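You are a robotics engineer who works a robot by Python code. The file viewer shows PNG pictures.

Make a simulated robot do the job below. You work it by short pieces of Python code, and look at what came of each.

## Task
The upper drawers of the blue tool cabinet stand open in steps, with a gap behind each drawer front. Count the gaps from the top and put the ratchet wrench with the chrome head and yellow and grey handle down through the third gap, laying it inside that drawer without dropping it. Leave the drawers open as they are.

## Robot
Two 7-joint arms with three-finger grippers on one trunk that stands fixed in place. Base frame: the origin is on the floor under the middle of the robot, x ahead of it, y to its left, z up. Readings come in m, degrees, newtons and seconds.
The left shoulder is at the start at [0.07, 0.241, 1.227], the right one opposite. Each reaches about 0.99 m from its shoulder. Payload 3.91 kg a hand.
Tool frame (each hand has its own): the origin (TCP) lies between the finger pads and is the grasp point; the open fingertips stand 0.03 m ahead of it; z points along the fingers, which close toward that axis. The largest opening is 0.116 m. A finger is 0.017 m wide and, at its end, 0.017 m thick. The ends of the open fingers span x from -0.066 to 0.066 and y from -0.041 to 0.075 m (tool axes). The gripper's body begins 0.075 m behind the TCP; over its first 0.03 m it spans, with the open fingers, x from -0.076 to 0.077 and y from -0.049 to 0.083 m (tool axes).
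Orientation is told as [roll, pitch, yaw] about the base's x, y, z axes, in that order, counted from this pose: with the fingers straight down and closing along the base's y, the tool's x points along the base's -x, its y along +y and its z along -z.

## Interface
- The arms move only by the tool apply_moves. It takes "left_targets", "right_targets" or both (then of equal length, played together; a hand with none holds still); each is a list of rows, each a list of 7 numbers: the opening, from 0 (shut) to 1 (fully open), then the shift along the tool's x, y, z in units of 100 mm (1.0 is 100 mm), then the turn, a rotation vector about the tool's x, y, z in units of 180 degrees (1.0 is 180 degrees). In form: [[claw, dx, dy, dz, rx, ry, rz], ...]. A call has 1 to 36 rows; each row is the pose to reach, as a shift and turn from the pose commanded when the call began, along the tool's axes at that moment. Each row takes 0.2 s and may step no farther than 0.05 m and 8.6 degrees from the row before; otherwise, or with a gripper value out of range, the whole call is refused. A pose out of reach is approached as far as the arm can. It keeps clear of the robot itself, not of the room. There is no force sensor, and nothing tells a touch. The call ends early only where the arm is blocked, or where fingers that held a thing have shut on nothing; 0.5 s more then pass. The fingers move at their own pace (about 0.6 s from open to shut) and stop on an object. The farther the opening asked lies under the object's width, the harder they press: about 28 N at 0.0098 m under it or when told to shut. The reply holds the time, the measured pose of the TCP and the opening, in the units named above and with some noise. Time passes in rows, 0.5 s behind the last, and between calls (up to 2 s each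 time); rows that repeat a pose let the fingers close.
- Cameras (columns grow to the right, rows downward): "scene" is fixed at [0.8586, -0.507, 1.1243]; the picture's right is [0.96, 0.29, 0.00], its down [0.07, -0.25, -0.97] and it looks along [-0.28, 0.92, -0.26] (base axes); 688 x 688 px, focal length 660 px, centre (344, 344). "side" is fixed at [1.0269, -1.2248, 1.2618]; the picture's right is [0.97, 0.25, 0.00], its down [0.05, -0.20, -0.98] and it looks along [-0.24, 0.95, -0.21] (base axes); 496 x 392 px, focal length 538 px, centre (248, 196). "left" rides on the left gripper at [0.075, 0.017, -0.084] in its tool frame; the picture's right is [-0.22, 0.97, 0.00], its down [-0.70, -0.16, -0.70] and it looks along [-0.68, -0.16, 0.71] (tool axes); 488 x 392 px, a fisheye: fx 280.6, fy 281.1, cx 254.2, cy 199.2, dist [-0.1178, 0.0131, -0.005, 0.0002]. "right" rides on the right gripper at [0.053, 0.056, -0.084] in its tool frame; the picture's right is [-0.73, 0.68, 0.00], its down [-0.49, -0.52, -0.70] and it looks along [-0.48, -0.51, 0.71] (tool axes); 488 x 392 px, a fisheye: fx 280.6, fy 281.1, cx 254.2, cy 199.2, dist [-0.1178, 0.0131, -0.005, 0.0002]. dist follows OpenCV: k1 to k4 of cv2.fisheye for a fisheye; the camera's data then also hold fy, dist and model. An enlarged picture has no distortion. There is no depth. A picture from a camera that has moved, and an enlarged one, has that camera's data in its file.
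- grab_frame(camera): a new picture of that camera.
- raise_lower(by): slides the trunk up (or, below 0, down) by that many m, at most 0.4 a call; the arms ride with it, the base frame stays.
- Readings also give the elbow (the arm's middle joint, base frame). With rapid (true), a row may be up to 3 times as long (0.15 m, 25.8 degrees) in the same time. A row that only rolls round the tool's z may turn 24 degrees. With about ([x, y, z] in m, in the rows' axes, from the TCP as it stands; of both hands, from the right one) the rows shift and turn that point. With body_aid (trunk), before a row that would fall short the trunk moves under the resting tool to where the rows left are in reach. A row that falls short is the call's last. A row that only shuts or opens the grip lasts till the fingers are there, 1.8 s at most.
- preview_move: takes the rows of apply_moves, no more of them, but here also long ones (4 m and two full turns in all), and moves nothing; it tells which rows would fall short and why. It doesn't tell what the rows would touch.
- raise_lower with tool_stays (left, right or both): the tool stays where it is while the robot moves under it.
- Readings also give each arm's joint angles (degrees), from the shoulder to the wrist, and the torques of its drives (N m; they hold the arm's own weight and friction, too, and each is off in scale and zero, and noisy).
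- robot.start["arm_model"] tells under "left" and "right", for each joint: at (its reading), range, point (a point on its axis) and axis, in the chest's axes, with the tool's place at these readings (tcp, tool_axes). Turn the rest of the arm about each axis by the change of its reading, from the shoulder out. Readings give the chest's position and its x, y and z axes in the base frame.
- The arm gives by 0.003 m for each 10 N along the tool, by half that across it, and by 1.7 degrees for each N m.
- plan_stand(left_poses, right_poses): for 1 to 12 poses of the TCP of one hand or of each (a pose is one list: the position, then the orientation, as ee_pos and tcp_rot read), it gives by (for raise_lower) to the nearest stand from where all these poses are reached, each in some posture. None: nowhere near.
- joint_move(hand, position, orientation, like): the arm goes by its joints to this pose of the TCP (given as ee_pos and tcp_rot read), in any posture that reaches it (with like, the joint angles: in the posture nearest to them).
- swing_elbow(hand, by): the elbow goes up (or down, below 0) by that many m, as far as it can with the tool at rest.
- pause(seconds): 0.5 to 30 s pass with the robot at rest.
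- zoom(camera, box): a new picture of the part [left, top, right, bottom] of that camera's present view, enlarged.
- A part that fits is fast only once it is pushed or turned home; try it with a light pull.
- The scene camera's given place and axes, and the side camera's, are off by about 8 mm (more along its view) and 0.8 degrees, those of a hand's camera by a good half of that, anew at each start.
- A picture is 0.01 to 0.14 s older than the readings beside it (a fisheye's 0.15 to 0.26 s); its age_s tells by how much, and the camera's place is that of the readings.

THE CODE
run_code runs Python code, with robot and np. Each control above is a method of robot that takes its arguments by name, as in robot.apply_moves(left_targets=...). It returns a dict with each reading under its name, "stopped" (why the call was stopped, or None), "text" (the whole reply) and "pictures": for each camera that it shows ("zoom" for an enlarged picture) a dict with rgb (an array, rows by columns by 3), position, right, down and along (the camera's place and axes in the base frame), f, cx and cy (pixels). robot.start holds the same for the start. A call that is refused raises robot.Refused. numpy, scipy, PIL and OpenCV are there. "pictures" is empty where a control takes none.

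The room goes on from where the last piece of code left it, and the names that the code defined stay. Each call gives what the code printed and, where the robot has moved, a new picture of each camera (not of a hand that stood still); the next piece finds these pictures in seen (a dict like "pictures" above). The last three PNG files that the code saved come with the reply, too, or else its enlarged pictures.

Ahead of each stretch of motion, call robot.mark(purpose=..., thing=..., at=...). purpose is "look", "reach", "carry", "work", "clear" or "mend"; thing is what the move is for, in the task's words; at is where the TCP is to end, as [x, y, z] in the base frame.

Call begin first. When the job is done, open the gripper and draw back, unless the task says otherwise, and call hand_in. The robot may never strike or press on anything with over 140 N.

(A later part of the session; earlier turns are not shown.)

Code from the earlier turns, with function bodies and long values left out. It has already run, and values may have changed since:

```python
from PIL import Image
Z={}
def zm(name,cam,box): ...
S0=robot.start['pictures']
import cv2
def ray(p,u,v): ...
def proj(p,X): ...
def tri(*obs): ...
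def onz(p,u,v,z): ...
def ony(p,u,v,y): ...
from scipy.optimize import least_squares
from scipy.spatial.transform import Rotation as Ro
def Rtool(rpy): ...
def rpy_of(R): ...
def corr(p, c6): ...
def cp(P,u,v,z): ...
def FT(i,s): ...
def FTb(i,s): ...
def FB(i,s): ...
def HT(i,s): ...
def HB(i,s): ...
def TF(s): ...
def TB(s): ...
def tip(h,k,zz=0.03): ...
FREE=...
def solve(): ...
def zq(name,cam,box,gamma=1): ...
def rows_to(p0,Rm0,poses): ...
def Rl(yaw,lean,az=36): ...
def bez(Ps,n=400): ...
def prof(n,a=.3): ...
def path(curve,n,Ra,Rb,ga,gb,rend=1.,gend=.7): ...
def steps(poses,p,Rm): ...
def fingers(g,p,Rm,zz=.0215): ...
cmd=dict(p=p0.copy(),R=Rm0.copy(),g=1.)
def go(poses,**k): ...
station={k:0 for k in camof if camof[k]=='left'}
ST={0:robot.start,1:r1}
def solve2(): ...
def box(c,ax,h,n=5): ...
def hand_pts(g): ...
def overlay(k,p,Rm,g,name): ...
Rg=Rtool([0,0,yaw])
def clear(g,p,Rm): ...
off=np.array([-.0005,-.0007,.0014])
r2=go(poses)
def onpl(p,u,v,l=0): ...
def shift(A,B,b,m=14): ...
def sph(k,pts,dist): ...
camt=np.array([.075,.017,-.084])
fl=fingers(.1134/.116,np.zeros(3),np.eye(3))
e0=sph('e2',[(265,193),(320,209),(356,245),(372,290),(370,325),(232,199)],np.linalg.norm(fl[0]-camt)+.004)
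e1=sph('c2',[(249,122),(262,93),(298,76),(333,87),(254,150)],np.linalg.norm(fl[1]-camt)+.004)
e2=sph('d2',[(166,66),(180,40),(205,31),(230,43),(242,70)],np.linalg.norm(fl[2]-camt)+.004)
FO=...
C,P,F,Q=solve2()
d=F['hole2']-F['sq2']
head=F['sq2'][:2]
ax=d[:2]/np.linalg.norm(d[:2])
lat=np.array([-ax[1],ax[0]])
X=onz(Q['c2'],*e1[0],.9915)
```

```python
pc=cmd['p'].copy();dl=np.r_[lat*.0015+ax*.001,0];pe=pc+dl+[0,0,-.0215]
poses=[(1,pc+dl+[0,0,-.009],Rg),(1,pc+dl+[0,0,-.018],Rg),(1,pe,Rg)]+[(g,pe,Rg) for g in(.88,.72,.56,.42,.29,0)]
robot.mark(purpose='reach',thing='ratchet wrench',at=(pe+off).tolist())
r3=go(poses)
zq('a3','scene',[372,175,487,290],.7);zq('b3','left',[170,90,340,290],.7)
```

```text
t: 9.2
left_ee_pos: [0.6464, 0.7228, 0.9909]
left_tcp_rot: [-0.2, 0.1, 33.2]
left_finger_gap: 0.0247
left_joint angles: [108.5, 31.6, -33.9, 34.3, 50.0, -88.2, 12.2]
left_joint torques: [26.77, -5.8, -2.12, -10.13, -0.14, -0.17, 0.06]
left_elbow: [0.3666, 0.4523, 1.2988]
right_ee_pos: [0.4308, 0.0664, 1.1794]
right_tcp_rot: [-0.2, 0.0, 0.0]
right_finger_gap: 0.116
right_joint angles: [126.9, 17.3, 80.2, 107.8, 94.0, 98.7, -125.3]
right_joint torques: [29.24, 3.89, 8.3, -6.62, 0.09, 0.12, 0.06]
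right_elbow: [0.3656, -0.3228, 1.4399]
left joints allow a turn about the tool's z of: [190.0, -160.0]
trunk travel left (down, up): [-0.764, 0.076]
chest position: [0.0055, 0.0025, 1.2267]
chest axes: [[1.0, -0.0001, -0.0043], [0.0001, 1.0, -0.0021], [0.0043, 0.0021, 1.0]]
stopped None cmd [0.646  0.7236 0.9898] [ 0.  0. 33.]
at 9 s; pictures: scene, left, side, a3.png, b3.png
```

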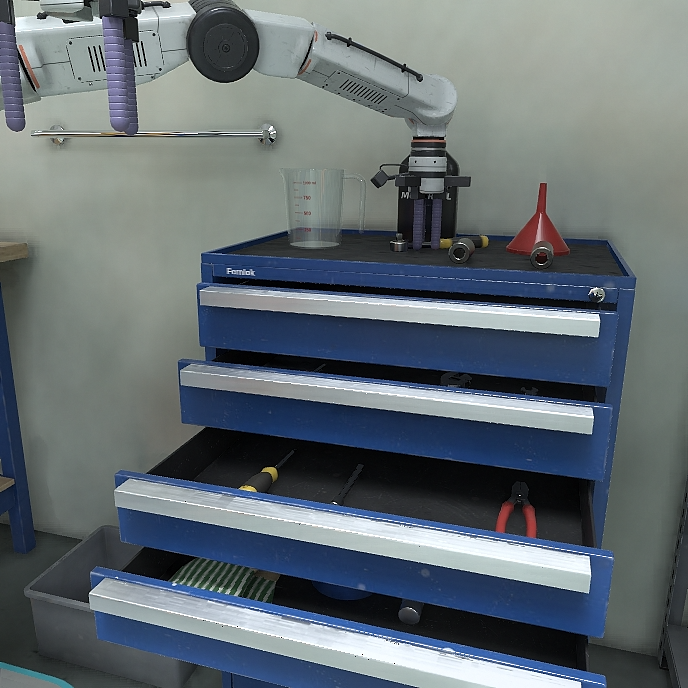

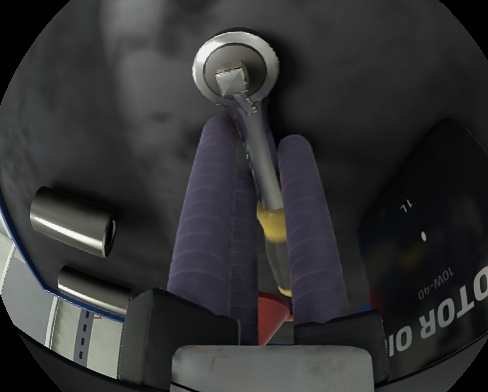

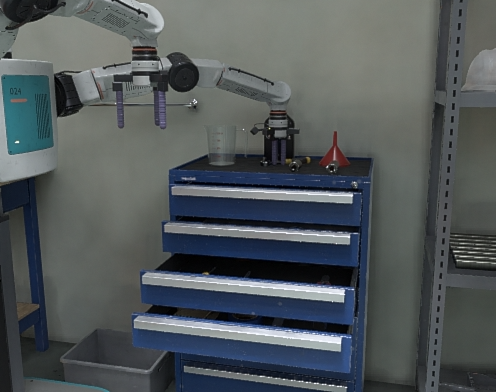

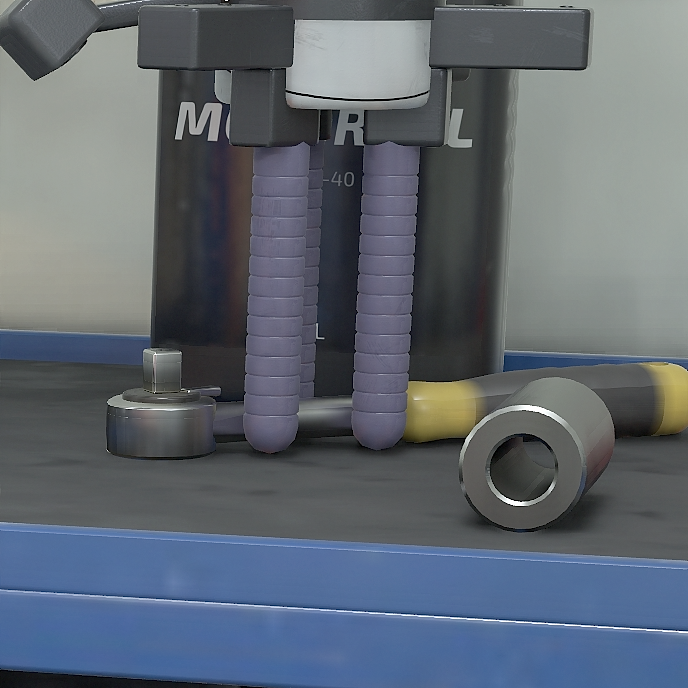

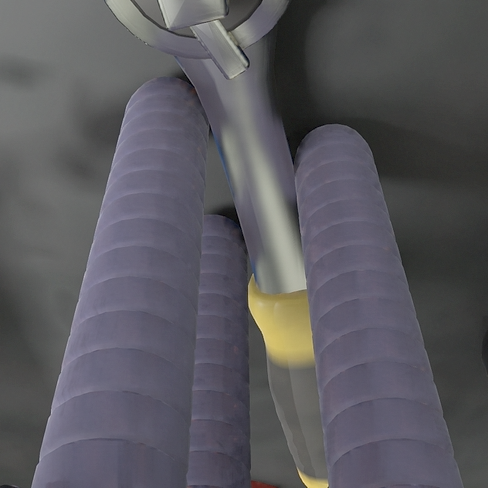

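```python
L3=robot.grab_frame(camera='left')['pictures']['left']
pc=cmd['p'].copy();pl=np.array([.65,.69,1.058])
poses=path(bez([pc,pc+[0,-.002,.04],pl+[0,.018,-.01],pl]),6,Rg,Rtool([0,0,29]),0,0)
print(steps(poses,cmd['p'],cmd['R']),[clear(.21,p+off,Rm) for g,p,Rm in poses])
robot.mark(purpose='carry',thing='ratchet wrench',at=(pl+off).tolist())
r4=go(poses)
zq('a4','scene',[372,140,502,270],.7);zq('b4','left',[170,90,340,290],.7)
```

```text
(np.float64(0.0163), np.float64(0.82)) [(np.float64(0.0073), np.float64(0.0151)), (np.float64(0.0092), np.float64(0.023)), (np.float64(0.0135), np.float64(0.034)), (np.float64(0.0211), np.float64(0.0452)), (np.float64(0.0317), np.float64(0.0565)), (np.float64(0.0383), np.float64(0.0623))]
t: 10.9
left_ee_pos: [0.6493, 0.6883, 1.0591]
left_tcp_rot: [0.1, 0.2, 29.0]
left_finger_gap: 0.0247
left_joint angles: [118.7, 25.6, -37.7, 44.0, 48.9, -89.3, 9.4]
left_joint torques: [27.83, -8.74, -2.58, -10.97, -0.02, -0.2, 0.12]
left_elbow: [0.3704, 0.4178, 1.3606]
right_ee_pos: [0.4291, 0.0673, 1.1776]
right_tcp_rot: [-0.2, 0.1, 0.0]
right_finger_gap: 0.116
right_joint angles: [127.0, 17.3, 80.2, 107.7, 94.0, 98.7, -125.3]
right_joint torques: [29.9, 3.59, 8.73, -6.46, 0.11, 0.11, -0.01]
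right_elbow: [0.3618, -0.3173, 1.4374]
left joints allow a turn about the tool's z of: [200.0, -160.0]
trunk travel left (down, up): [-0.764, 0.076]
chest position: [0.0059, 0.0024, 1.2263]
chest axes: [[1.0, 0.0, -0.0046], [-0.0001, 1.0, -0.0021], [0.0046, 0.0021, 1.0]]
stopped None cmd [0.65  0.69  1.058] [ 0.  0. 29.]
at 11 s; pictures: scene, left, side, a4.png, b4.png
```

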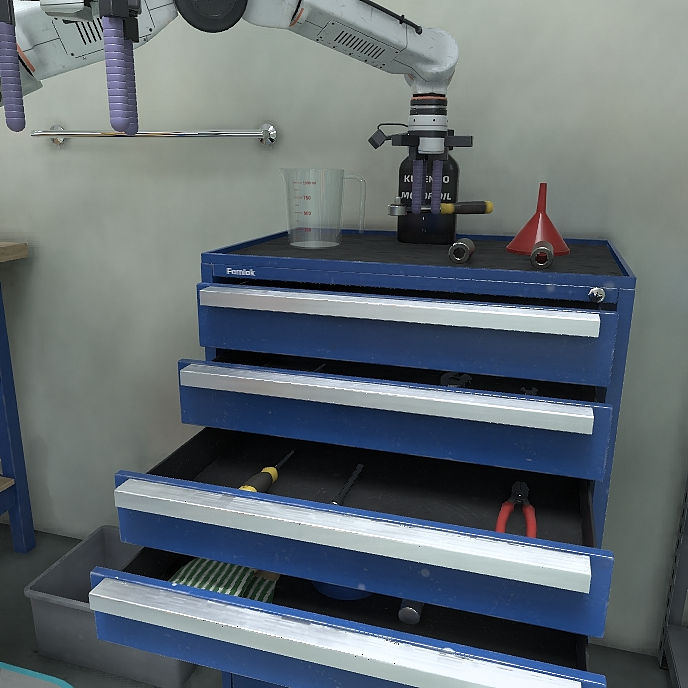

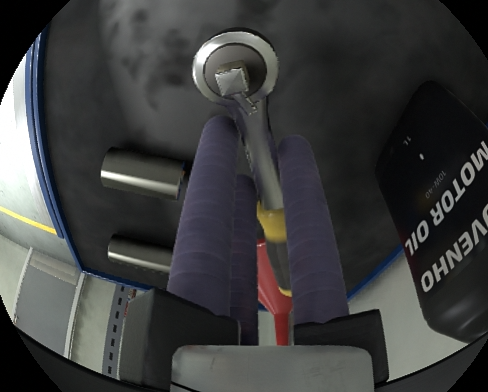

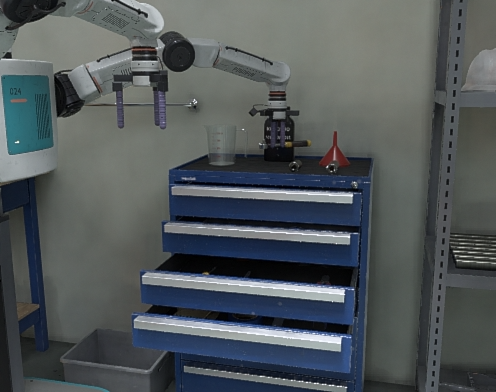

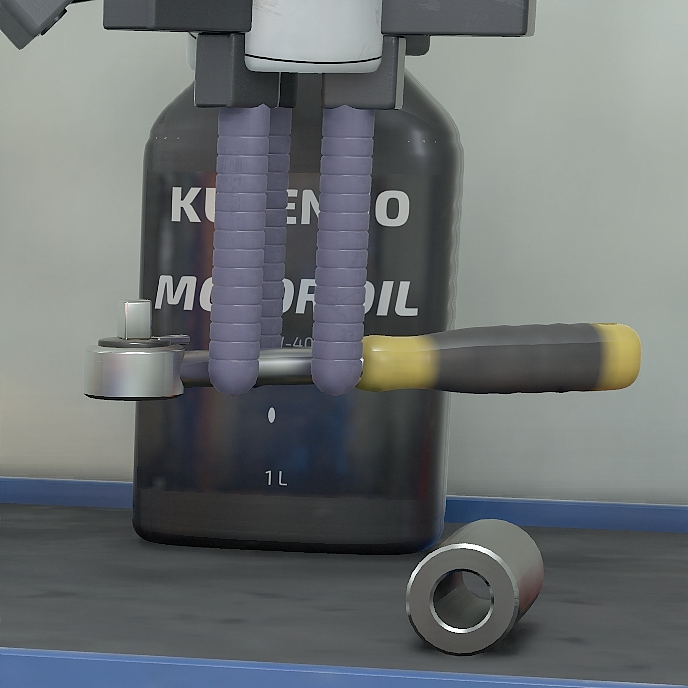

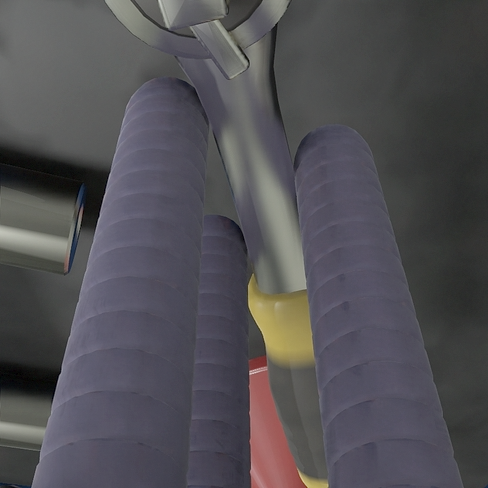

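```python
pc=cmd['p'].copy();pa=np.array([.66,.226,.775]);Rp=Rtool([0,0,0])
poses=path(bez([pc,[.652,.50,1.085],[.66,.226,1.09],[.66,.226,.97],pa]),20,cmd['R'],Rp,0,0,rend=.55)
print(steps(poses,cmd['p'],cmd['R']))
obst=[(.583,.995),(.485,.969),(.389,.93),(.318,.821)]
for g,p,Rm in poses:
    X=np.array([p+Rm@np.array(l) for l in [(.068,.005,.031),(.05,.022,.031),(-.133,.021,.031),(0,.03,.031)]])
    print(p.round(3),round(min(np.hypot(max(y-x[1],0),max(x[2]-z,0)) for y,z in obst for x in X),3))
pv=robot.preview_move(left_targets=rows_to(cmd['p'],cmd['R'],poses+[(0,np.array([.66,.226,.652]),Rp)]))['text'];print(pv)
if 'every row' in pv:
    robot.mark(purpose='carry',thing='ratchet wrench',at=(pa+off).tolist())
    r5=go(poses)
```

```text
(np.float64(0.0411), np.float64(3.24))
[0.65  0.679 1.059] 0.033
[0.65  0.66  1.062] 0.036
[0.651 0.633 1.065] 0.039
[0.651 0.599 1.068] 0.042
[0.652 0.561 1.07 ] 0.044
[0.653 0.52  1.071] 0.046
[0.654 0.479 1.071] 0.071
[0.655 0.438 1.067] 0.068
[0.656 0.397 1.061] 0.081
[0.657 0.358 1.051] 0.09
[0.657 0.32  1.035] 0.084
[0.658 0.286 1.012] 0.089
[0.659 0.26  0.981] 0.101
[0.66  0.242 0.944] 0.102
[0.66  0.232 0.904] 0.076
[0.66  0.228 0.866] 0.062
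[0.66  0.226 0.832] 0.062
[0.66  0.226 0.805] 0.062
[0.66  0.226 0.786] 0.062
[0.66  0.226 0.775] 0.062
every row is in reach
t: 15.9
left_ee_pos: [0.6618, 0.2241, 0.7759]
left_tcp_rot: [0.0, 0.2, 0.1]
left_finger_gap: 0.0247
left_joint angles: [109.8, -7.0, -5.8, 79.2, 24.5, -36.6, 1.2]
left_joint torques: [30.42, 1.11, -0.35, -6.47, -0.15, 0.04, 0.05]
left_elbow: [0.4267, 0.1968, 1.3201]
right_ee_pos: [0.4311, 0.0666, 1.1783]
right_tcp_rot: [-0.2, 0.1, 0.0]
right_finger_gap: 0.116
right_joint angles: [127.0, 17.1, 80.3, 107.6, 94.1, 98.8, -125.3]
right_joint torques: [27.91, 3.82, 8.81, -7.32, 0.01, 0.13, 0.09]
right_elbow: [0.3626, -0.3194, 1.4405]
left joints allow a turn about the tool's z of: [230.0, 0.0]
trunk travel left (down, up): [-0.764, 0.076]
chest position: [0.0061, 0.0008, 1.2263]
chest axes: [[1.0, 0.0, -0.0047], [0.0, 1.0, -0.0004], [0.0047, 0.0004, 1.0]]
stopped None cmd [0.66  0.226 0.775] [0. 0. 0.]
at 16 s; pictures: scene, left, side
```

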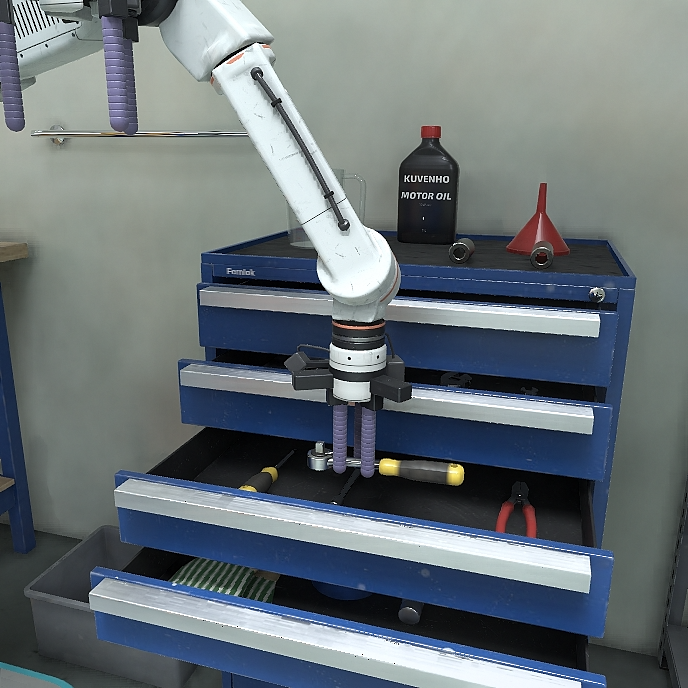

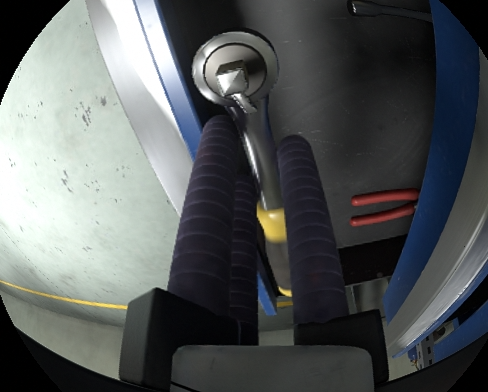

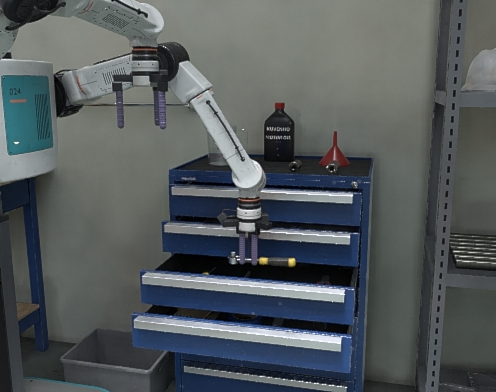

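```python
S5=dict(seen);ST[5]=r5
zq('a5','side',[70,0,230,135],.8);zq('b5','scene',[0,0,240,160],.7)
p=robot.grab_frame(camera='right')['pictures']['right'];Image.fromarray(p['rgb']).save('c5.png')
```

```text
at 16 s; pictures: a5.png, b5.png, c5.png
```

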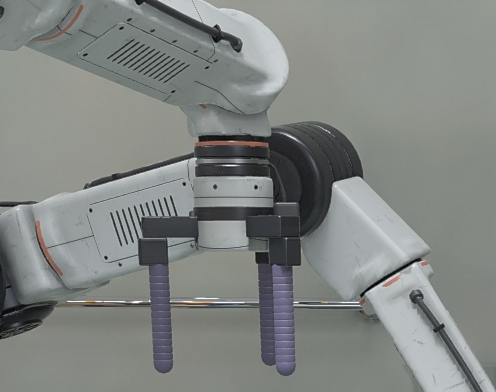

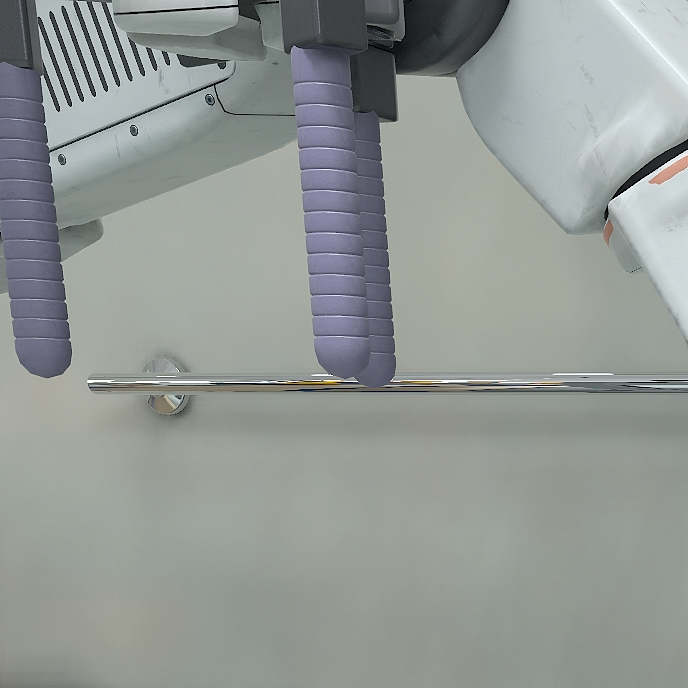

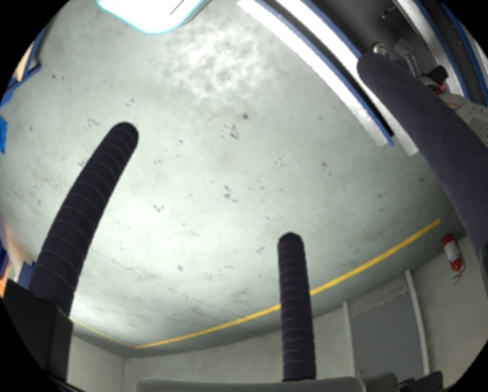

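```python
zq('d5','left',[300,150,488,380],.6);zq('e5','left',[100,0,300,230],.6);zq('f5','left',[300,0,450,130],.55)
```

```text
at 16 s; pictures: d5.png, e5.png, f5.png
```

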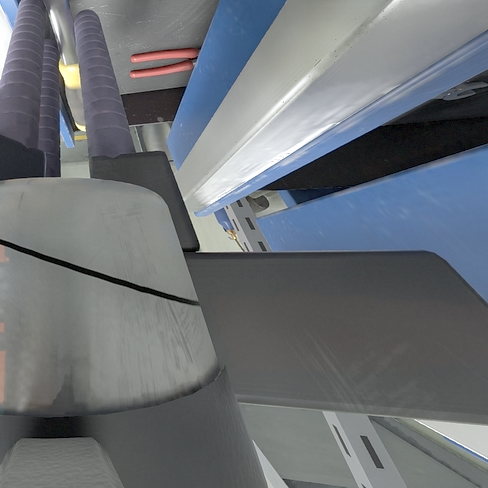

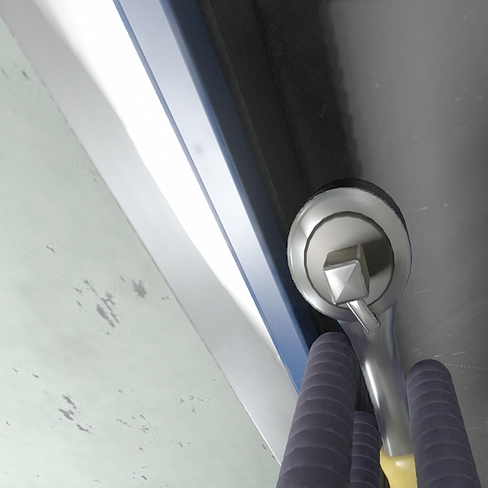

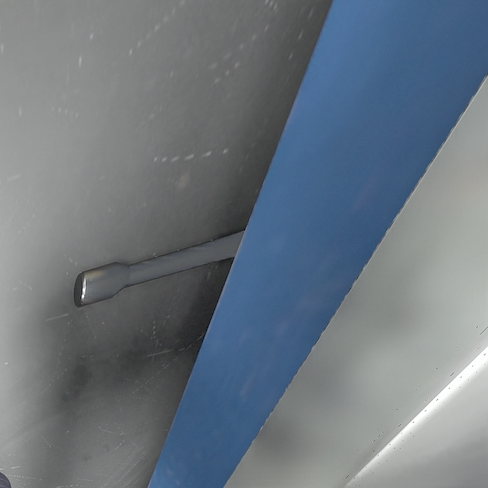

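```python
M=robot.start['arm_model']['left']
def fk(q,S):
    Rc=np.array(S['chest axes']).T;pc=np.array(S['chest position'])
    Rr=np.eye(3);t=np.zeros(3);pts=[];axs=[]
    for i in range(7):
        a=np.array(M['axis'][i]);a/=np.linalg.norm(a);p=np.array(M['point'][i])
        pts.append(pc+Rc@(Rr@p+t));axs.append(Rc@Rr@a)
        Ri=Ro.from_rotvec(a*np.radians(q[i]-M['at'][i])).as_matrix()
        t=Rr@(p-Ri@p)+t;Rr=Rr@Ri
    return np.array(pts),np.array(axs),pc+Rc@(Rr@np.array(M['tcp'])+t)
for S,uv,uv2 in [(r2,(218,41),(182,72)),(r3,(220,50),(183,77))]:
    pts,axs,t=fk(S['left_joint angles'],S)
    for k,w in [('Sscene',uv),('Sside',uv2)]:
        o,d=ray(Q[k],*w);s=np.linalg.lstsq(np.c_[axs[3],-d],o-pts[3],rcond=None)[0];print('face offset',s[0].round(3))
pts,axs,t=fk(r5['left_joint angles'],r5);print(pts.round(3),axs[3].round(3),t)
print('cam tcp',Z['e5']['position']-Rtool(r5['left_tcp_rot'])@camt)
z3=P['z3']
print('d3 front edge',onz(Q['e5'],115,0,z3),onz(Q['e5'],298,392,z3),'back edge',onz(Q['e5'],165,0,z3),onz(Q['e5'],305,345,z3),'handle',onz(Q['e5'],0,24,z3-.003))
print('inner',ony(Q['e5'],197,0,.191),onz(Q['e5'],210,0,.695),onz(Q['e5'],252,0,.622))
print('d2 handle low',onz(Q['f5'],488,73,.796),onz(Q['f5'],226,486,.796),'top',onz(Q['f5'],488,345,.818),onz(Q['f5'],343,487,.818),'front bottom',onz(Q['f5'],332,0,.717))
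print('scratch',tri((Q['p'],492,429),(Q['f5'],186,157),(Q['q'],283,85)),tri((Q['p'],492,429),(Q['f5'],186,157)))
print('ext neck',tri((Q['p'],557,448),(Q['f5'],129,275)))
zq('g5','scene',[300,430,480,510],.6);zq('h5','left',[335,170,430,250],.55);zq('i5','scene',[270,460,380,515],.5)
```

```text
face offset -0.061
face offset -0.042
face offset -0.056
face offset -0.046
[[0.072 0.164 1.227]
 [0.072 0.24  1.227]
 [0.176 0.227 1.264]
 [0.429 0.198 1.32 ]
 [0.521 0.203 1.23 ]
 [0.658 0.223 1.004]
 [0.658 0.224 0.949]] [0.08  0.987 0.137] [0.65776072 0.22362924 0.77914909]
cam tcp [0.65943589 0.22493041 0.77743871]
d3 front edge [0.547  0.1782 0.7128] [0.6808 0.1782 0.7128] back edge [0.5499 0.1914 0.7128] [0.6556 0.1917 0.7128] handle [0.5428 0.1418 0.7098]
inner [0.5459 0.191  0.6815] [0.5493 0.1987 0.695 ] [0.5398 0.1973 0.622 ]
d2 handle low [0.5761 0.3198 0.796 ] [0.6464 0.3201 0.796 ] top [0.6048 0.3214 0.818 ] [0.6316 0.3217 0.818 ] front bottom [0.5488 0.3541 0.717 ]
scratch (array([0.5579, 0.3746, 0.6221]), [0.0022, 0.0033, 0.0049]) (array([0.5581, 0.3794, 0.6203]), [0.0003, 0.0003])
ext neck (array([0.5994, 0.3548, 0.6304]), [0.0005, 0.0005])
at 16 s; pictures: g5.png, h5.png, i5.png
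```

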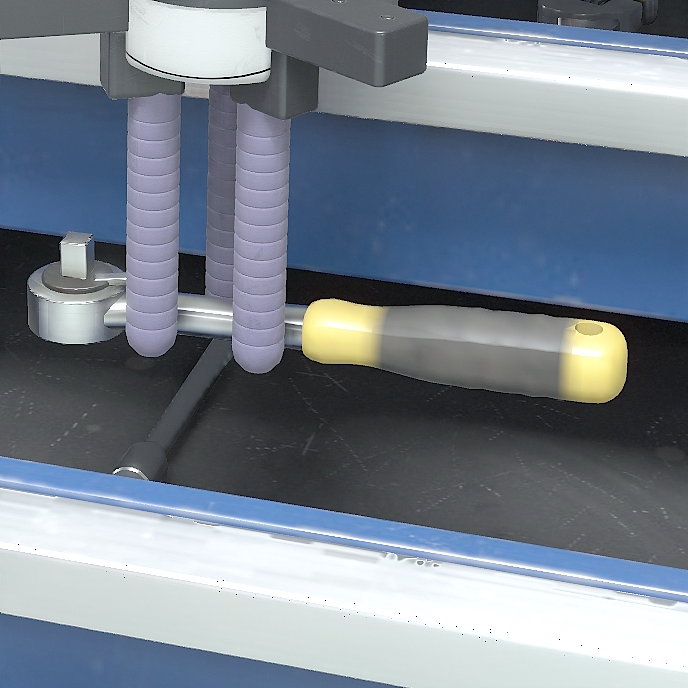

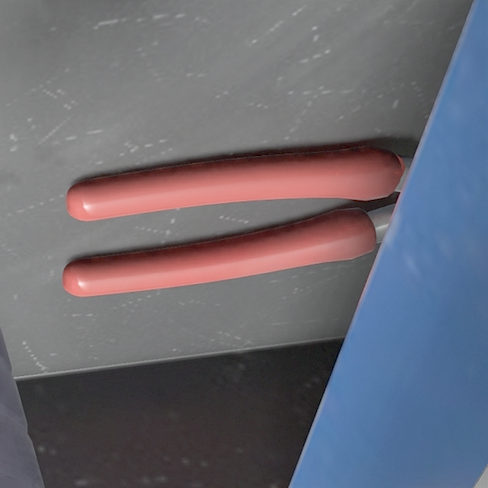

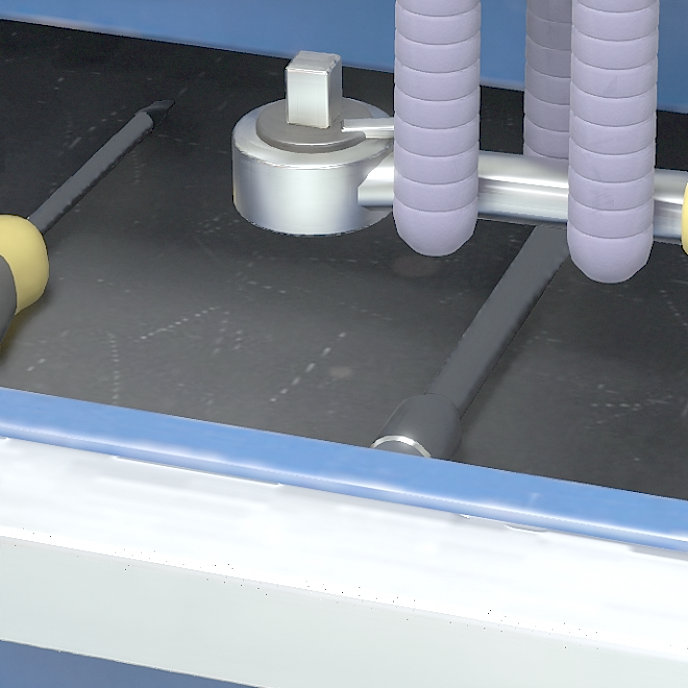

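```python
print('tips',ony(Q['g5'],151,357,.2145),ony(Q['g5'],258,374,.2145))
for z in (.619,.621,.623):
    a=onz(Q['p'],73,397,z);b=onz(Q['r'],517,510,z);print(z,(a[0]+b[0])/2,P['x0'],b[0],onz(Q['h5'],200,355,z))
print('scr2',tri((Q['i5'],343,335),(Q['f5'],212,152)),tri((Q['i5'],274,400),(Q['f5'],157,159)))
zq('j5','left',[275,20,400,150],.55);zq('k5','left',[170,90,340,290],.7)
L5=robot.grab_frame(camera='left')['pictures']['left']
pc=cmd['p'].copy();pd=np.array([.66,.228,.6492])
dz=np.array([.004,.008,.014,.019,.021,.02,.016,.011,.007,.004,.002]);fr=np.cumsum(dz)/dz.sum()
poses=[(0,np.array([.66,pc[1]+.002*min(1,f*4),pc[2]+(pd[2]-pc[2])*f]),Rp) for f in fr]
ry=[.015,.04,.065,.082,.09]+[.09]*(len(poses)-5)
rrows=[[1,0,-y*10,0,0,0,0] for y in ry]
print(robot.preview_move(left_targets=rows_to(cmd['p'],cmd['R'],poses),right_targets=rrows)['text'])
```

```text
tips [0.6417 0.2145 0.7445] [0.6783 0.2145 0.7443]
0.619 0.64955 0.649712384637624 0.9496 [0.9516 0.3706 0.619 ]
0.621 0.6504 0.649712384637624 0.9493 [0.9486 0.3695 0.621 ]
0.623 0.6512 0.649712384637624 0.9489 [0.9456 0.3685 0.623 ]
scr2 (array([0.5606, 0.3919, 0.6227]), [0.0013, 0.0013]) (array([0.554 , 0.3645, 0.618 ]), [0.0008, 0.0008])
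every row is in reach
at 16 s; pictures: scene, side, j5.png, k5.png
```

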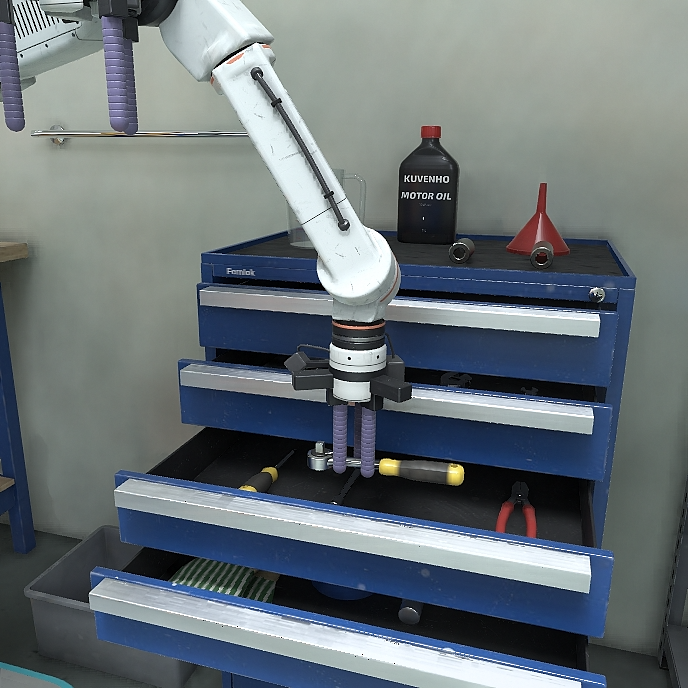

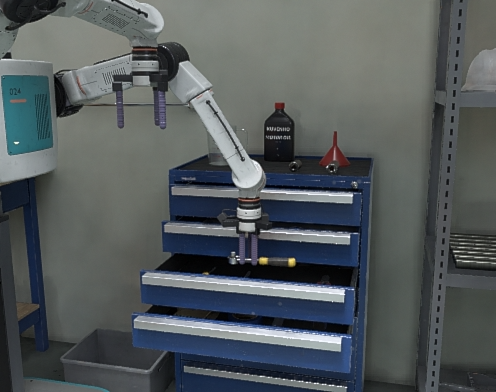

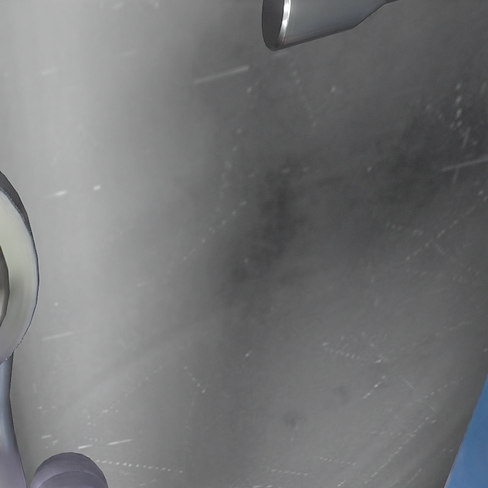

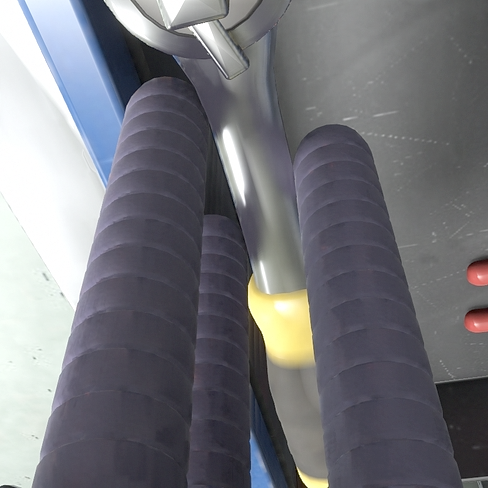

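```python
pd=np.array([.66,.228,.651])
poses=[(0,np.array([.66,pc[1]+.002*min(1,f*4),pc[2]+(pd[2]-pc[2])*f]),Rp) for f in fr]
robot.mark(purpose='carry',thing='ratchet wrench through the third gap',at=(pd+off).tolist())
r6=go(poses,right_targets=rrows)
zq('a6','left',[270,20,420,200],.5);zq('b6','left',[170,90,340,290],.7);zq('c6','left',[310,190,440,320],.5)
```

```text
t: 19.0
left_ee_pos: [0.6602, 0.2246, 0.6534]
left_tcp_rot: [0.0, 0.2, 0.1]
left_finger_gap: 0.0247
left_joint angles: [91.9, -5.9, -6.7, 63.4, 23.0, -33.8, 1.9]
left_joint torques: [31.17, 0.1, -1.01, -6.16, -0.1, -0.1, 0.05]
left_elbow: [0.4365, 0.2068, 1.2072]
right_ee_pos: [0.4294, -0.025, 1.1777]
right_tcp_rot: [-0.1, 0.0, 0.0]
right_finger_gap: 0.116
right_joint angles: [129.4, 30.9, 77.6, 117.3, 92.8, 100.5, -130.4]
right_joint torques: [27.17, 0.8, 8.16, -6.81, 0.13, 0.22, 0.04]
right_elbow: [0.3325, -0.4035, 1.4321]
left joints allow a turn about the tool's z of: [220.0, -180.0]
right joints allow a turn about the tool's z of: [300.0, -40.0]
trunk travel left (down, up): [-0.764, 0.076]
chest position: [0.006, 0.0003, 1.2263]
chest axes: [[1.0, 0.0, -0.0047], [0.0, 1.0, 0.0], [0.0047, 0.0, 1.0]]
stopped None cmd [0.66  0.228 0.651] [0. 0. 0.]
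at 19 s; pictures: scene, right, left, side, a6.png, b6.png, c6.png
```

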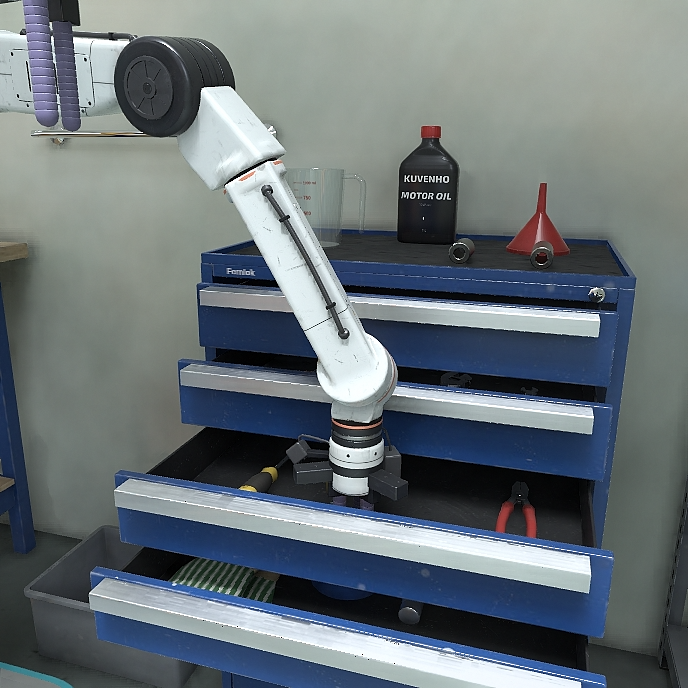

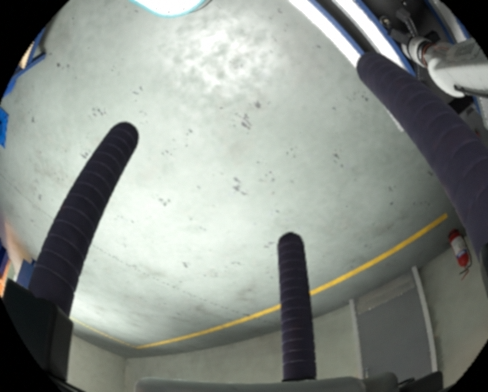

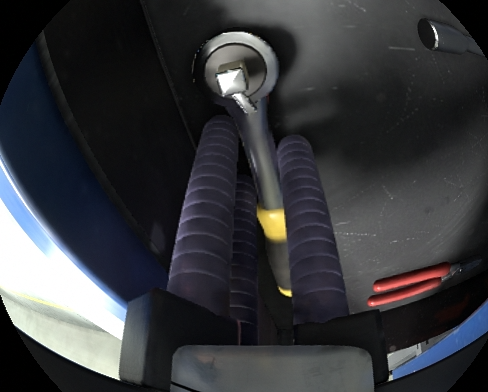

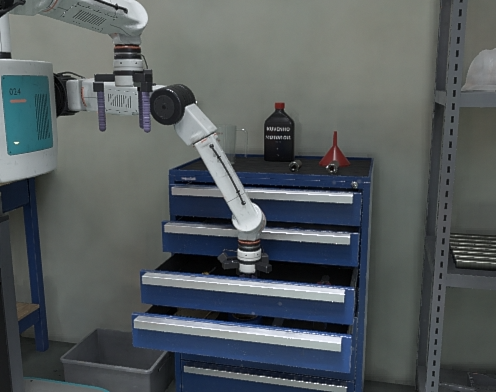

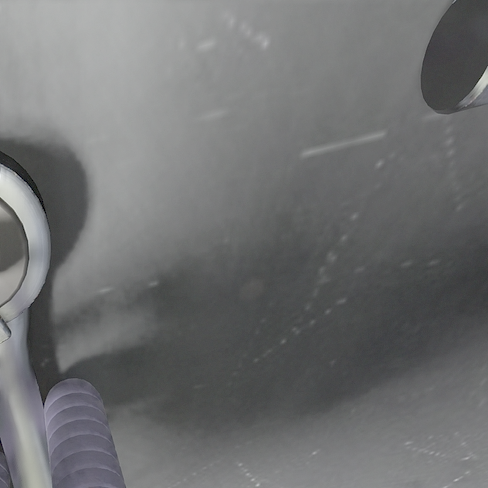

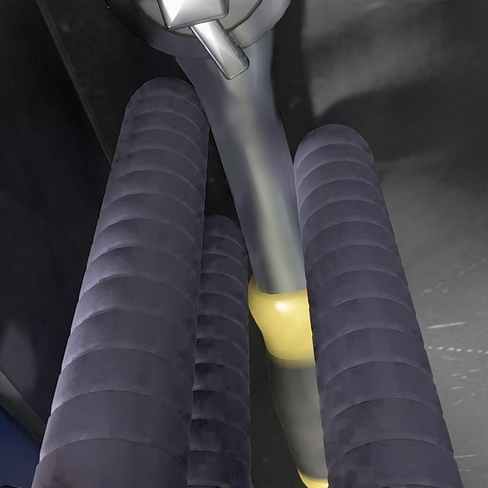

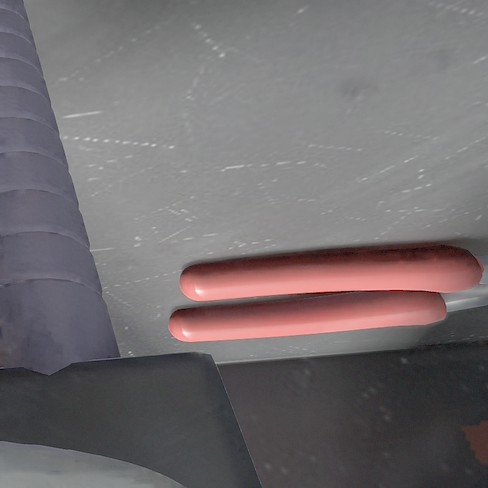

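```python
print('cam tcp',Z['a6']['position']-Rtool(r6['left_tcp_rot'])@camt,'at pick',Z['b3']['position']-Rtool(r3['left_tcp_rot'])@camt)
for a,k,b in [((194,82),'a6',(302,154)),((248,68),'a6',(386,134)),((97,188),'a6',(153,284)),((61,193),'a6',(106,291)),((249,354),'c6',(302,10)),((290,420),'c6',(352,88)),((120,442),'c6',(84,114)),((249,354),'a6',(315,453))]:
    print(tri((Q['j5'],*a),(Q[k],*b)))
q=corr(seen['left'],C['left'])
print('wall foot',onz(q,146,10,.62),onz(q,193,145,.62))
print('shift in hand',shift(Z['k5'],Z['b6'],[250,270,315,380]),shift(Z['k5'],Z['b6'],[190,20,255,85]))
```

```text
cam tcp [0.66223589 0.22563041 0.65253871] at pick [0.64570371 0.7221167  0.99142908]
(array([0.6142, 0.3045, 0.6173]), [0.0015, 0.0015])
(array([0.6143, 0.3207, 0.618 ]), [0.0013, 0.0013])
(array([0.6334, 0.2713, 0.6246]), [0.0012, 0.0012])
(array([0.631 , 0.2591, 0.629 ]), [0.001, 0.001])
(array([0.7056, 0.3275, 0.6199]), [0.0014, 0.0014])
(array([0.7403, 0.3482, 0.6196]), [0.001, 0.001])
(array([0.7331, 0.2741, 0.6216]), [0.0006, 0.0006])
(array([0.7055, 0.3272, 0.6204]), [0.0015, 0.0015])
wall foot [0.5739 0.1971 0.62  ] [0.6533 0.1958 0.62  ]
shift in hand (0, -1, 0.825) (0, 0, 0.923)
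at 19 s; pictures: none, as the robot has not moved
```

```python
MM=[((194,82),'a6',(302,154)),((248,68),'a6',(386,134)),((97,188),'a6',(153,284)),((61,193),'a6',(106,291)),((249,354),'c6',(302,10)),((290,420),'c6',(352,88)),((120,442),'c6',(84,114)),((249,354),'a6',(315,453))]
def rs(x):
    out=[]
    for a,k,b in MM:
        d5=ray(Q['j5'],*a)[1];d6=ray(Q[k],*b)[1]
        out+=list((d5*(-(x[2]+.124)/d5[2]))[:2]-(d6*(-x[2]/d6[2]))[:2]-x[:2])
    return np.array(out)*1000
s=least_squares(rs,[0,0,.11],x_scale=.001);print(s.x,s.fun.round(2))
camh=Q['a6']['position'][2]-(Z['a6']['position']-Rtool(r6['left_tcp_rot'])@camt)[2]
print('floor below TCP',s.x[2]-camh,'ratchet underside below TCP 0.031')
```

```text
[0.00016499 0.00191673 0.12147403] [ 0.08  0.29  0.17 -0.3   0.09  0.17 -0.31  0.04 -0.    0.35  0.36 -0.42
 -0.1  -0.47 -0.29  0.34]
floor below TCP 0.033927188545385 ratchet underside below TCP 0.031
at 19 s; pictures: none, as the robot has not moved
```

```python
pc=cmd['p'].copy()
poses=[(0,pc+[0,0,-.0022],Rp),(0,pc+[0,0,-.0036],Rp)]
robot.mark(purpose='carry',thing='ratchet wrench through the third gap',at=(poses[-1][1]+off).tolist())
r7=go(poses)
zq('a7','left',[270,20,420,200],.5);zq('b7','left',[170,90,340,290],.7)
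print('shift in hand',shift(Z['b6'],Z['b7'],[250,270,315,380]),shift(Z['b6'],Z['b7'],[190,20,255,85]))
print('floor shift',shift(Z['a6'],Z['a7'],[290,120,400,170]),shift(Z['a6'],Z['a7'],[180,16,280,60]))
for X in [onz(Q['a6'],345,145,.6186),onz(Q['a6'],230,38,.6186)]: print(proj(Q['a6'],X+[0,0,.0036])-proj(Q['a6'],X))
```

```text
t: 19.9
left_ee_pos: [0.6604, 0.2257, 0.6511]
left_tcp_rot: [0.0, 0.3, 0.1]
left_finger_gap: 0.0247
left_joint angles: [91.5, -5.9, -6.8, 63.0, 22.9, -34.1, 2.0]
left_joint torques: [29.48, 0.0, -0.54, -6.34, -0.1, 0.62, 0.04]
left_elbow: [0.4403, 0.2057, 1.2017]
right_ee_pos: [0.4272, -0.0245, 1.1787]
right_tcp_rot: [-0.1, 0.0, 0.0]
right_finger_gap: 0.116
right_joint angles: [129.3, 31.0, 77.5, 117.3, 92.7, 100.4, -130.4]
right_joint torques: [26.33, 1.34, 8.28, -6.27, -0.06, -0.08, 0.11]
right_elbow: [0.3351, -0.4055, 1.4321]
left joints allow a turn about the tool's z of: [220.0, -180.0]
trunk travel left (down, up): [-0.764, 0.076]
chest position: [0.0035, -0.0003, 1.2264]
chest axes: [[1.0, 0.0001, -0.0038], [-0.0001, 1.0, 0.0002], [0.0038, -0.0002, 1.0]]
stopped None cmd [0.66   0.228  0.6474] [0. 0. 0.]
shift in hand (0, 0, 0.999) (0, 0, 0.988)
floor shift (-1, 3, 0.985) (-1, 3, 0.988)
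[9.1371445  2.86556204]
[ 6.88628561 -0.01345715]
at 20 s; pictures: scene, side, a7.png, b7.png
```

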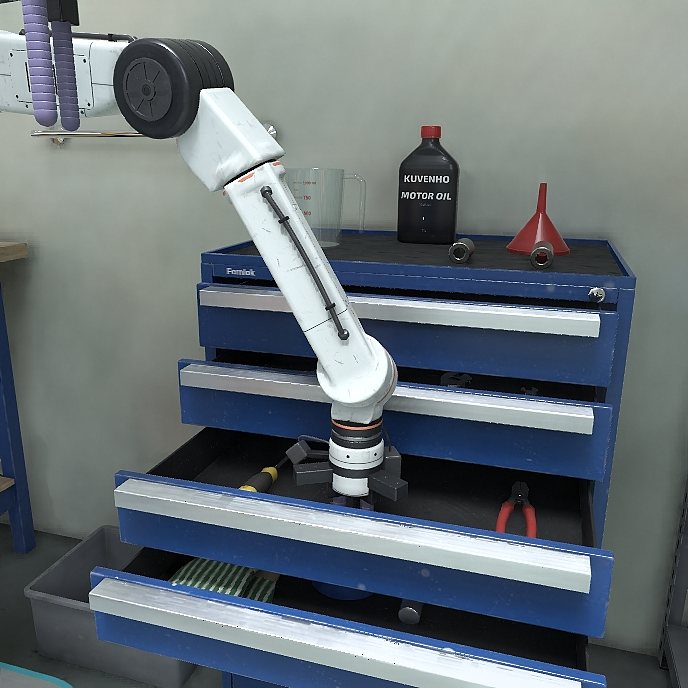

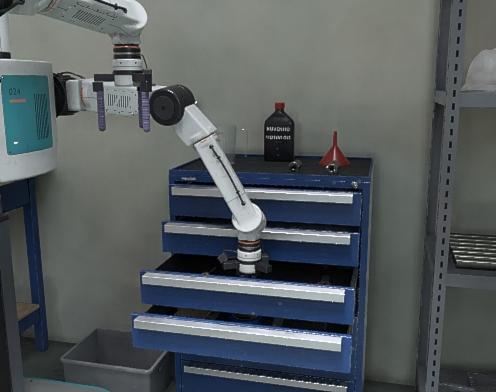

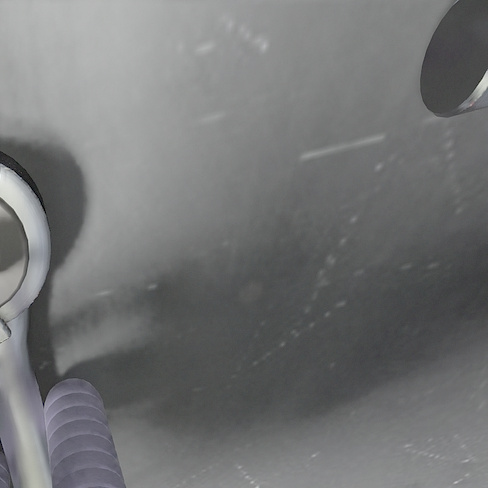

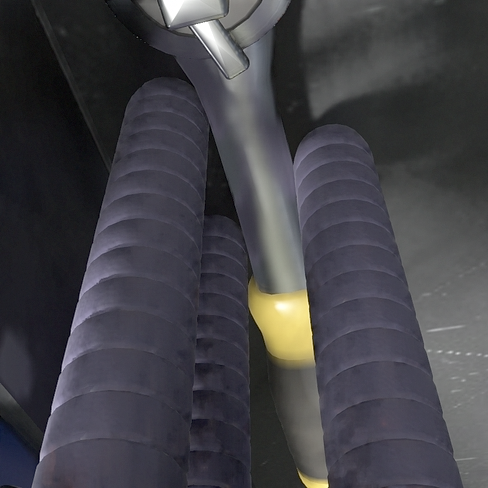

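```python
pc=cmd['p'].copy();pr=pc+[0,0,.002];pu=np.array([.66,.228,.89])
poses=[(.32,pr,Rp),(.32,pr,Rp),(.32,pr+[0,0,.001],Rp)]+[(.32,pr+[0,0,z],Rp) for z in(.006,.016,.034,.06,.092,.128,.164,.196,.22,.234,.2406)]
pv=robot.preview_move(left_targets=rows_to(cmd['p'],cmd['R'],poses))['text'];print(pv)
if 'every row' in pv:
    robot.mark(purpose='clear',thing='ratchet wrench',at=pu.tolist())
    r8=go([(.32,pc,Rp)])
    if r8['left_finger_gap']>.032:
        r9=go([(.32,pr+[0,0,z],Rp) for z in(.005,.016,.034,.06,.092,.128,.164,.196,.22,.234,.2406)])
        zq('a9','left',[160,0,300,110],.55);zq('b9','right',[340,0,450,100],.55)
```

```text
every row is in reach
t: 20.6
left_ee_pos: [0.6595, 0.225, 0.6505]
left_tcp_rot: [0.0, 0.3, 0.1]
left_finger_gap: 0.0366
left_joint angles: [91.3, -5.8, -6.8, 62.7, 22.9, -34.2, 2.1]
left_joint torques: [28.31, 0.95, -0.29, -6.57, -0.05, 0.23, 0.0]
left_elbow: [0.4401, 0.2032, 1.2016]
right_ee_pos: [0.4274, -0.0247, 1.1787]
right_tcp_rot: [-0.1, 0.0, 0.0]
right_finger_gap: 0.116
right_joint angles: [129.3, 31.0, 77.5, 117.3, 92.7, 100.4, -130.4]
right_joint torques: [27.92, 1.49, 8.8, -5.66, 0.11, 0.05, -0.04]
right_elbow: [0.3351, -0.4055, 1.4321]
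left joints allow a turn about the tool's z of: [220.0, -180.0]
trunk travel left (down, up): [-0.764, 0.076]
chest position: [0.0037, -0.0003, 1.2263]
chest axes: [[1.0, -0.0001, -0.0039], [0.0001, 1.0, 0.0002], [0.0039, -0.0002, 1.0]]
stopped None cmd [0.66   0.228  0.6474] [0. 0. 0.]
t: 23.4
left_ee_pos: [0.6588, 0.227, 0.8926]
left_tcp_rot: [0.1, 0.1, 0.1]
left_finger_gap: 0.0366
left_joint angles: [124.4, -7.3, -5.2, 87.1, 25.1, -44.1, 3.8]
left_joint torques: [27.91, 1.31, -1.33, -7.53, -0.09, -0.22, 0.01]
left_elbow: [0.3911, 0.1984, 1.4084]
right_ee_pos: [0.4282, -0.025, 1.1779]
right_tcp_rot: [-0.1, 0.1, 0.0]
right_finger_gap: 0.116
right_joint angles: [129.3, 31.0, 77.5, 117.4, 92.7, 100.3, -130.3]
right_joint torques: [27.19, 0.84, 8.54, -6.37, 0.2, 0.05, 0.01]
right_elbow: [0.3327, -0.4046, 1.4322]
left joints allow a turn about the tool's z of: [230.0, -90.0]
trunk travel left (down, up): [-0.764, 0.076]
chest position: [0.005, -0.0006, 1.2267]
chest axes: [[1.0, 0.0, -0.0044], [0.0, 1.0, 0.0001], [0.0044, -0.0001, 1.0]]
stopped None cmd [0.66  0.228 0.89 ] [0. 0. 0.]
at 23 s; pictures: scene, left, side, a9.png, b9.png
```

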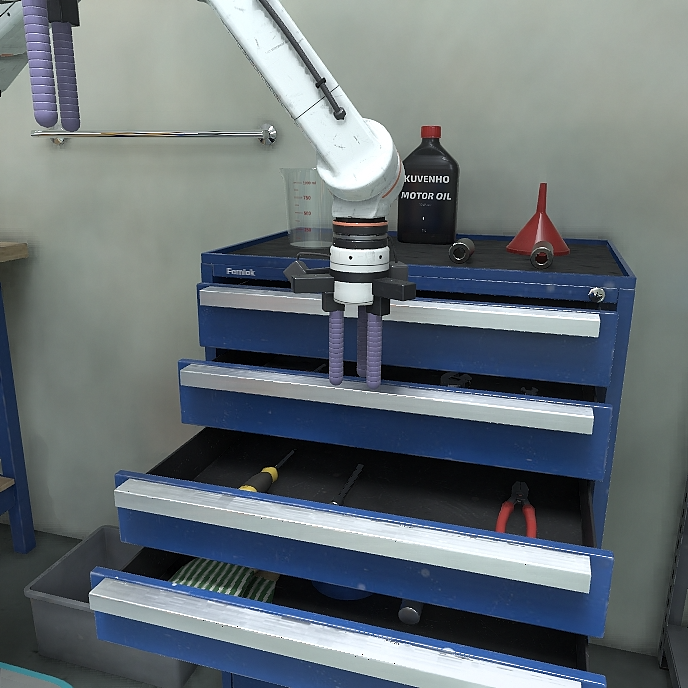

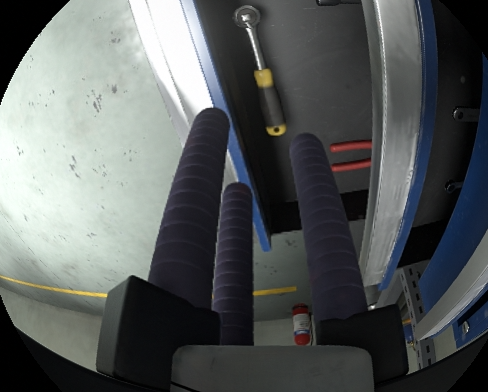

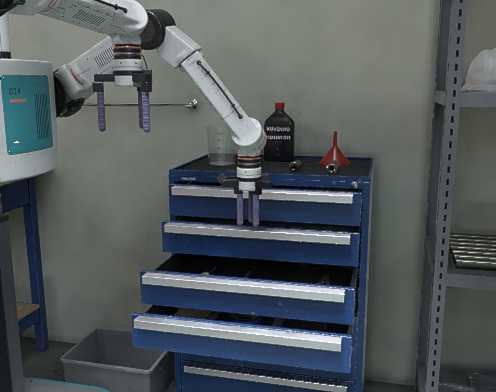

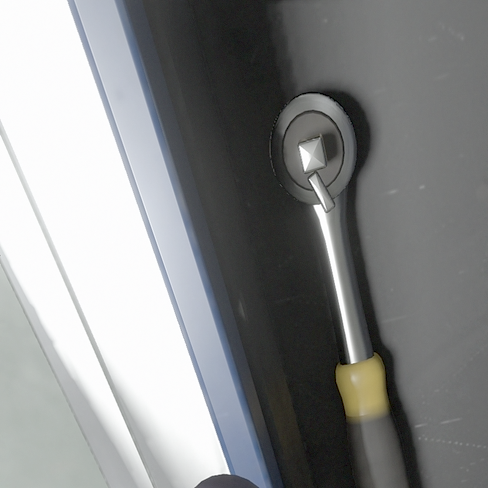

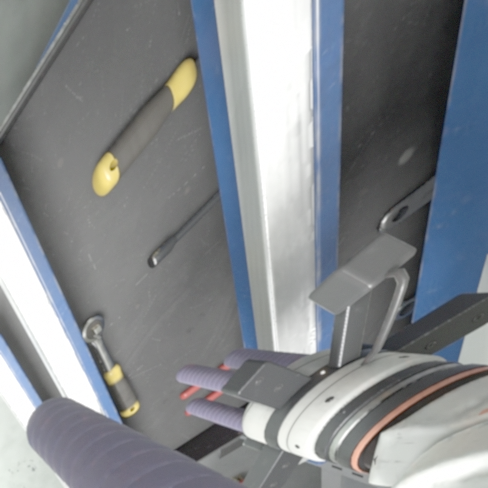

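```python
now=seen['scene']
for n,b in dict(d1=[570,300,622,350],d2=[560,395,620,445],d3=[560,540,622,605],d3L=[105,462,160,520],d4=[80,558,135,622],funnel=[505,180,572,240],sock1=[447,247,476,266],sock2=[527,240,557,271],bottle=[412,122,460,225],jug=[277,163,310,250],screwdriver=[236,448,298,492],ext=[332,462,366,503],pliers=[494,480,540,535]).items():
    print(n,shift(S0['scene'],now,b,8))
q=corr(seen['left'],C['left']);print('ratchet head',onz(Q['a9'],313,154,.652),'handle end',onz(q,277,130,.643))
```

```text
d1 (0, 0, 1.0)
d2 (0, 0, 1.0)
d3 (0, 0, 0.999)
d3L (0, 0, 0.996)
d4 (0, 0, 0.999)
funnel (0, 0, 0.995)
sock1 (0, 0, 0.854)
sock2 (0, 0, 0.99)
bottle (0, 0, 0.997)
jug (0, 0, 0.998)
screwdriver (0, 0, 0.997)
ext (0, 0, 0.983)
pliers (0, 0, 0.985)
ratchet head [0.609  0.2303 0.652 ] handle end [0.7801 0.2332 0.643 ]
at 23 s; pictures: none, as the robot has not moved
```

Request:
hand_in()

```text
Handed in.
```

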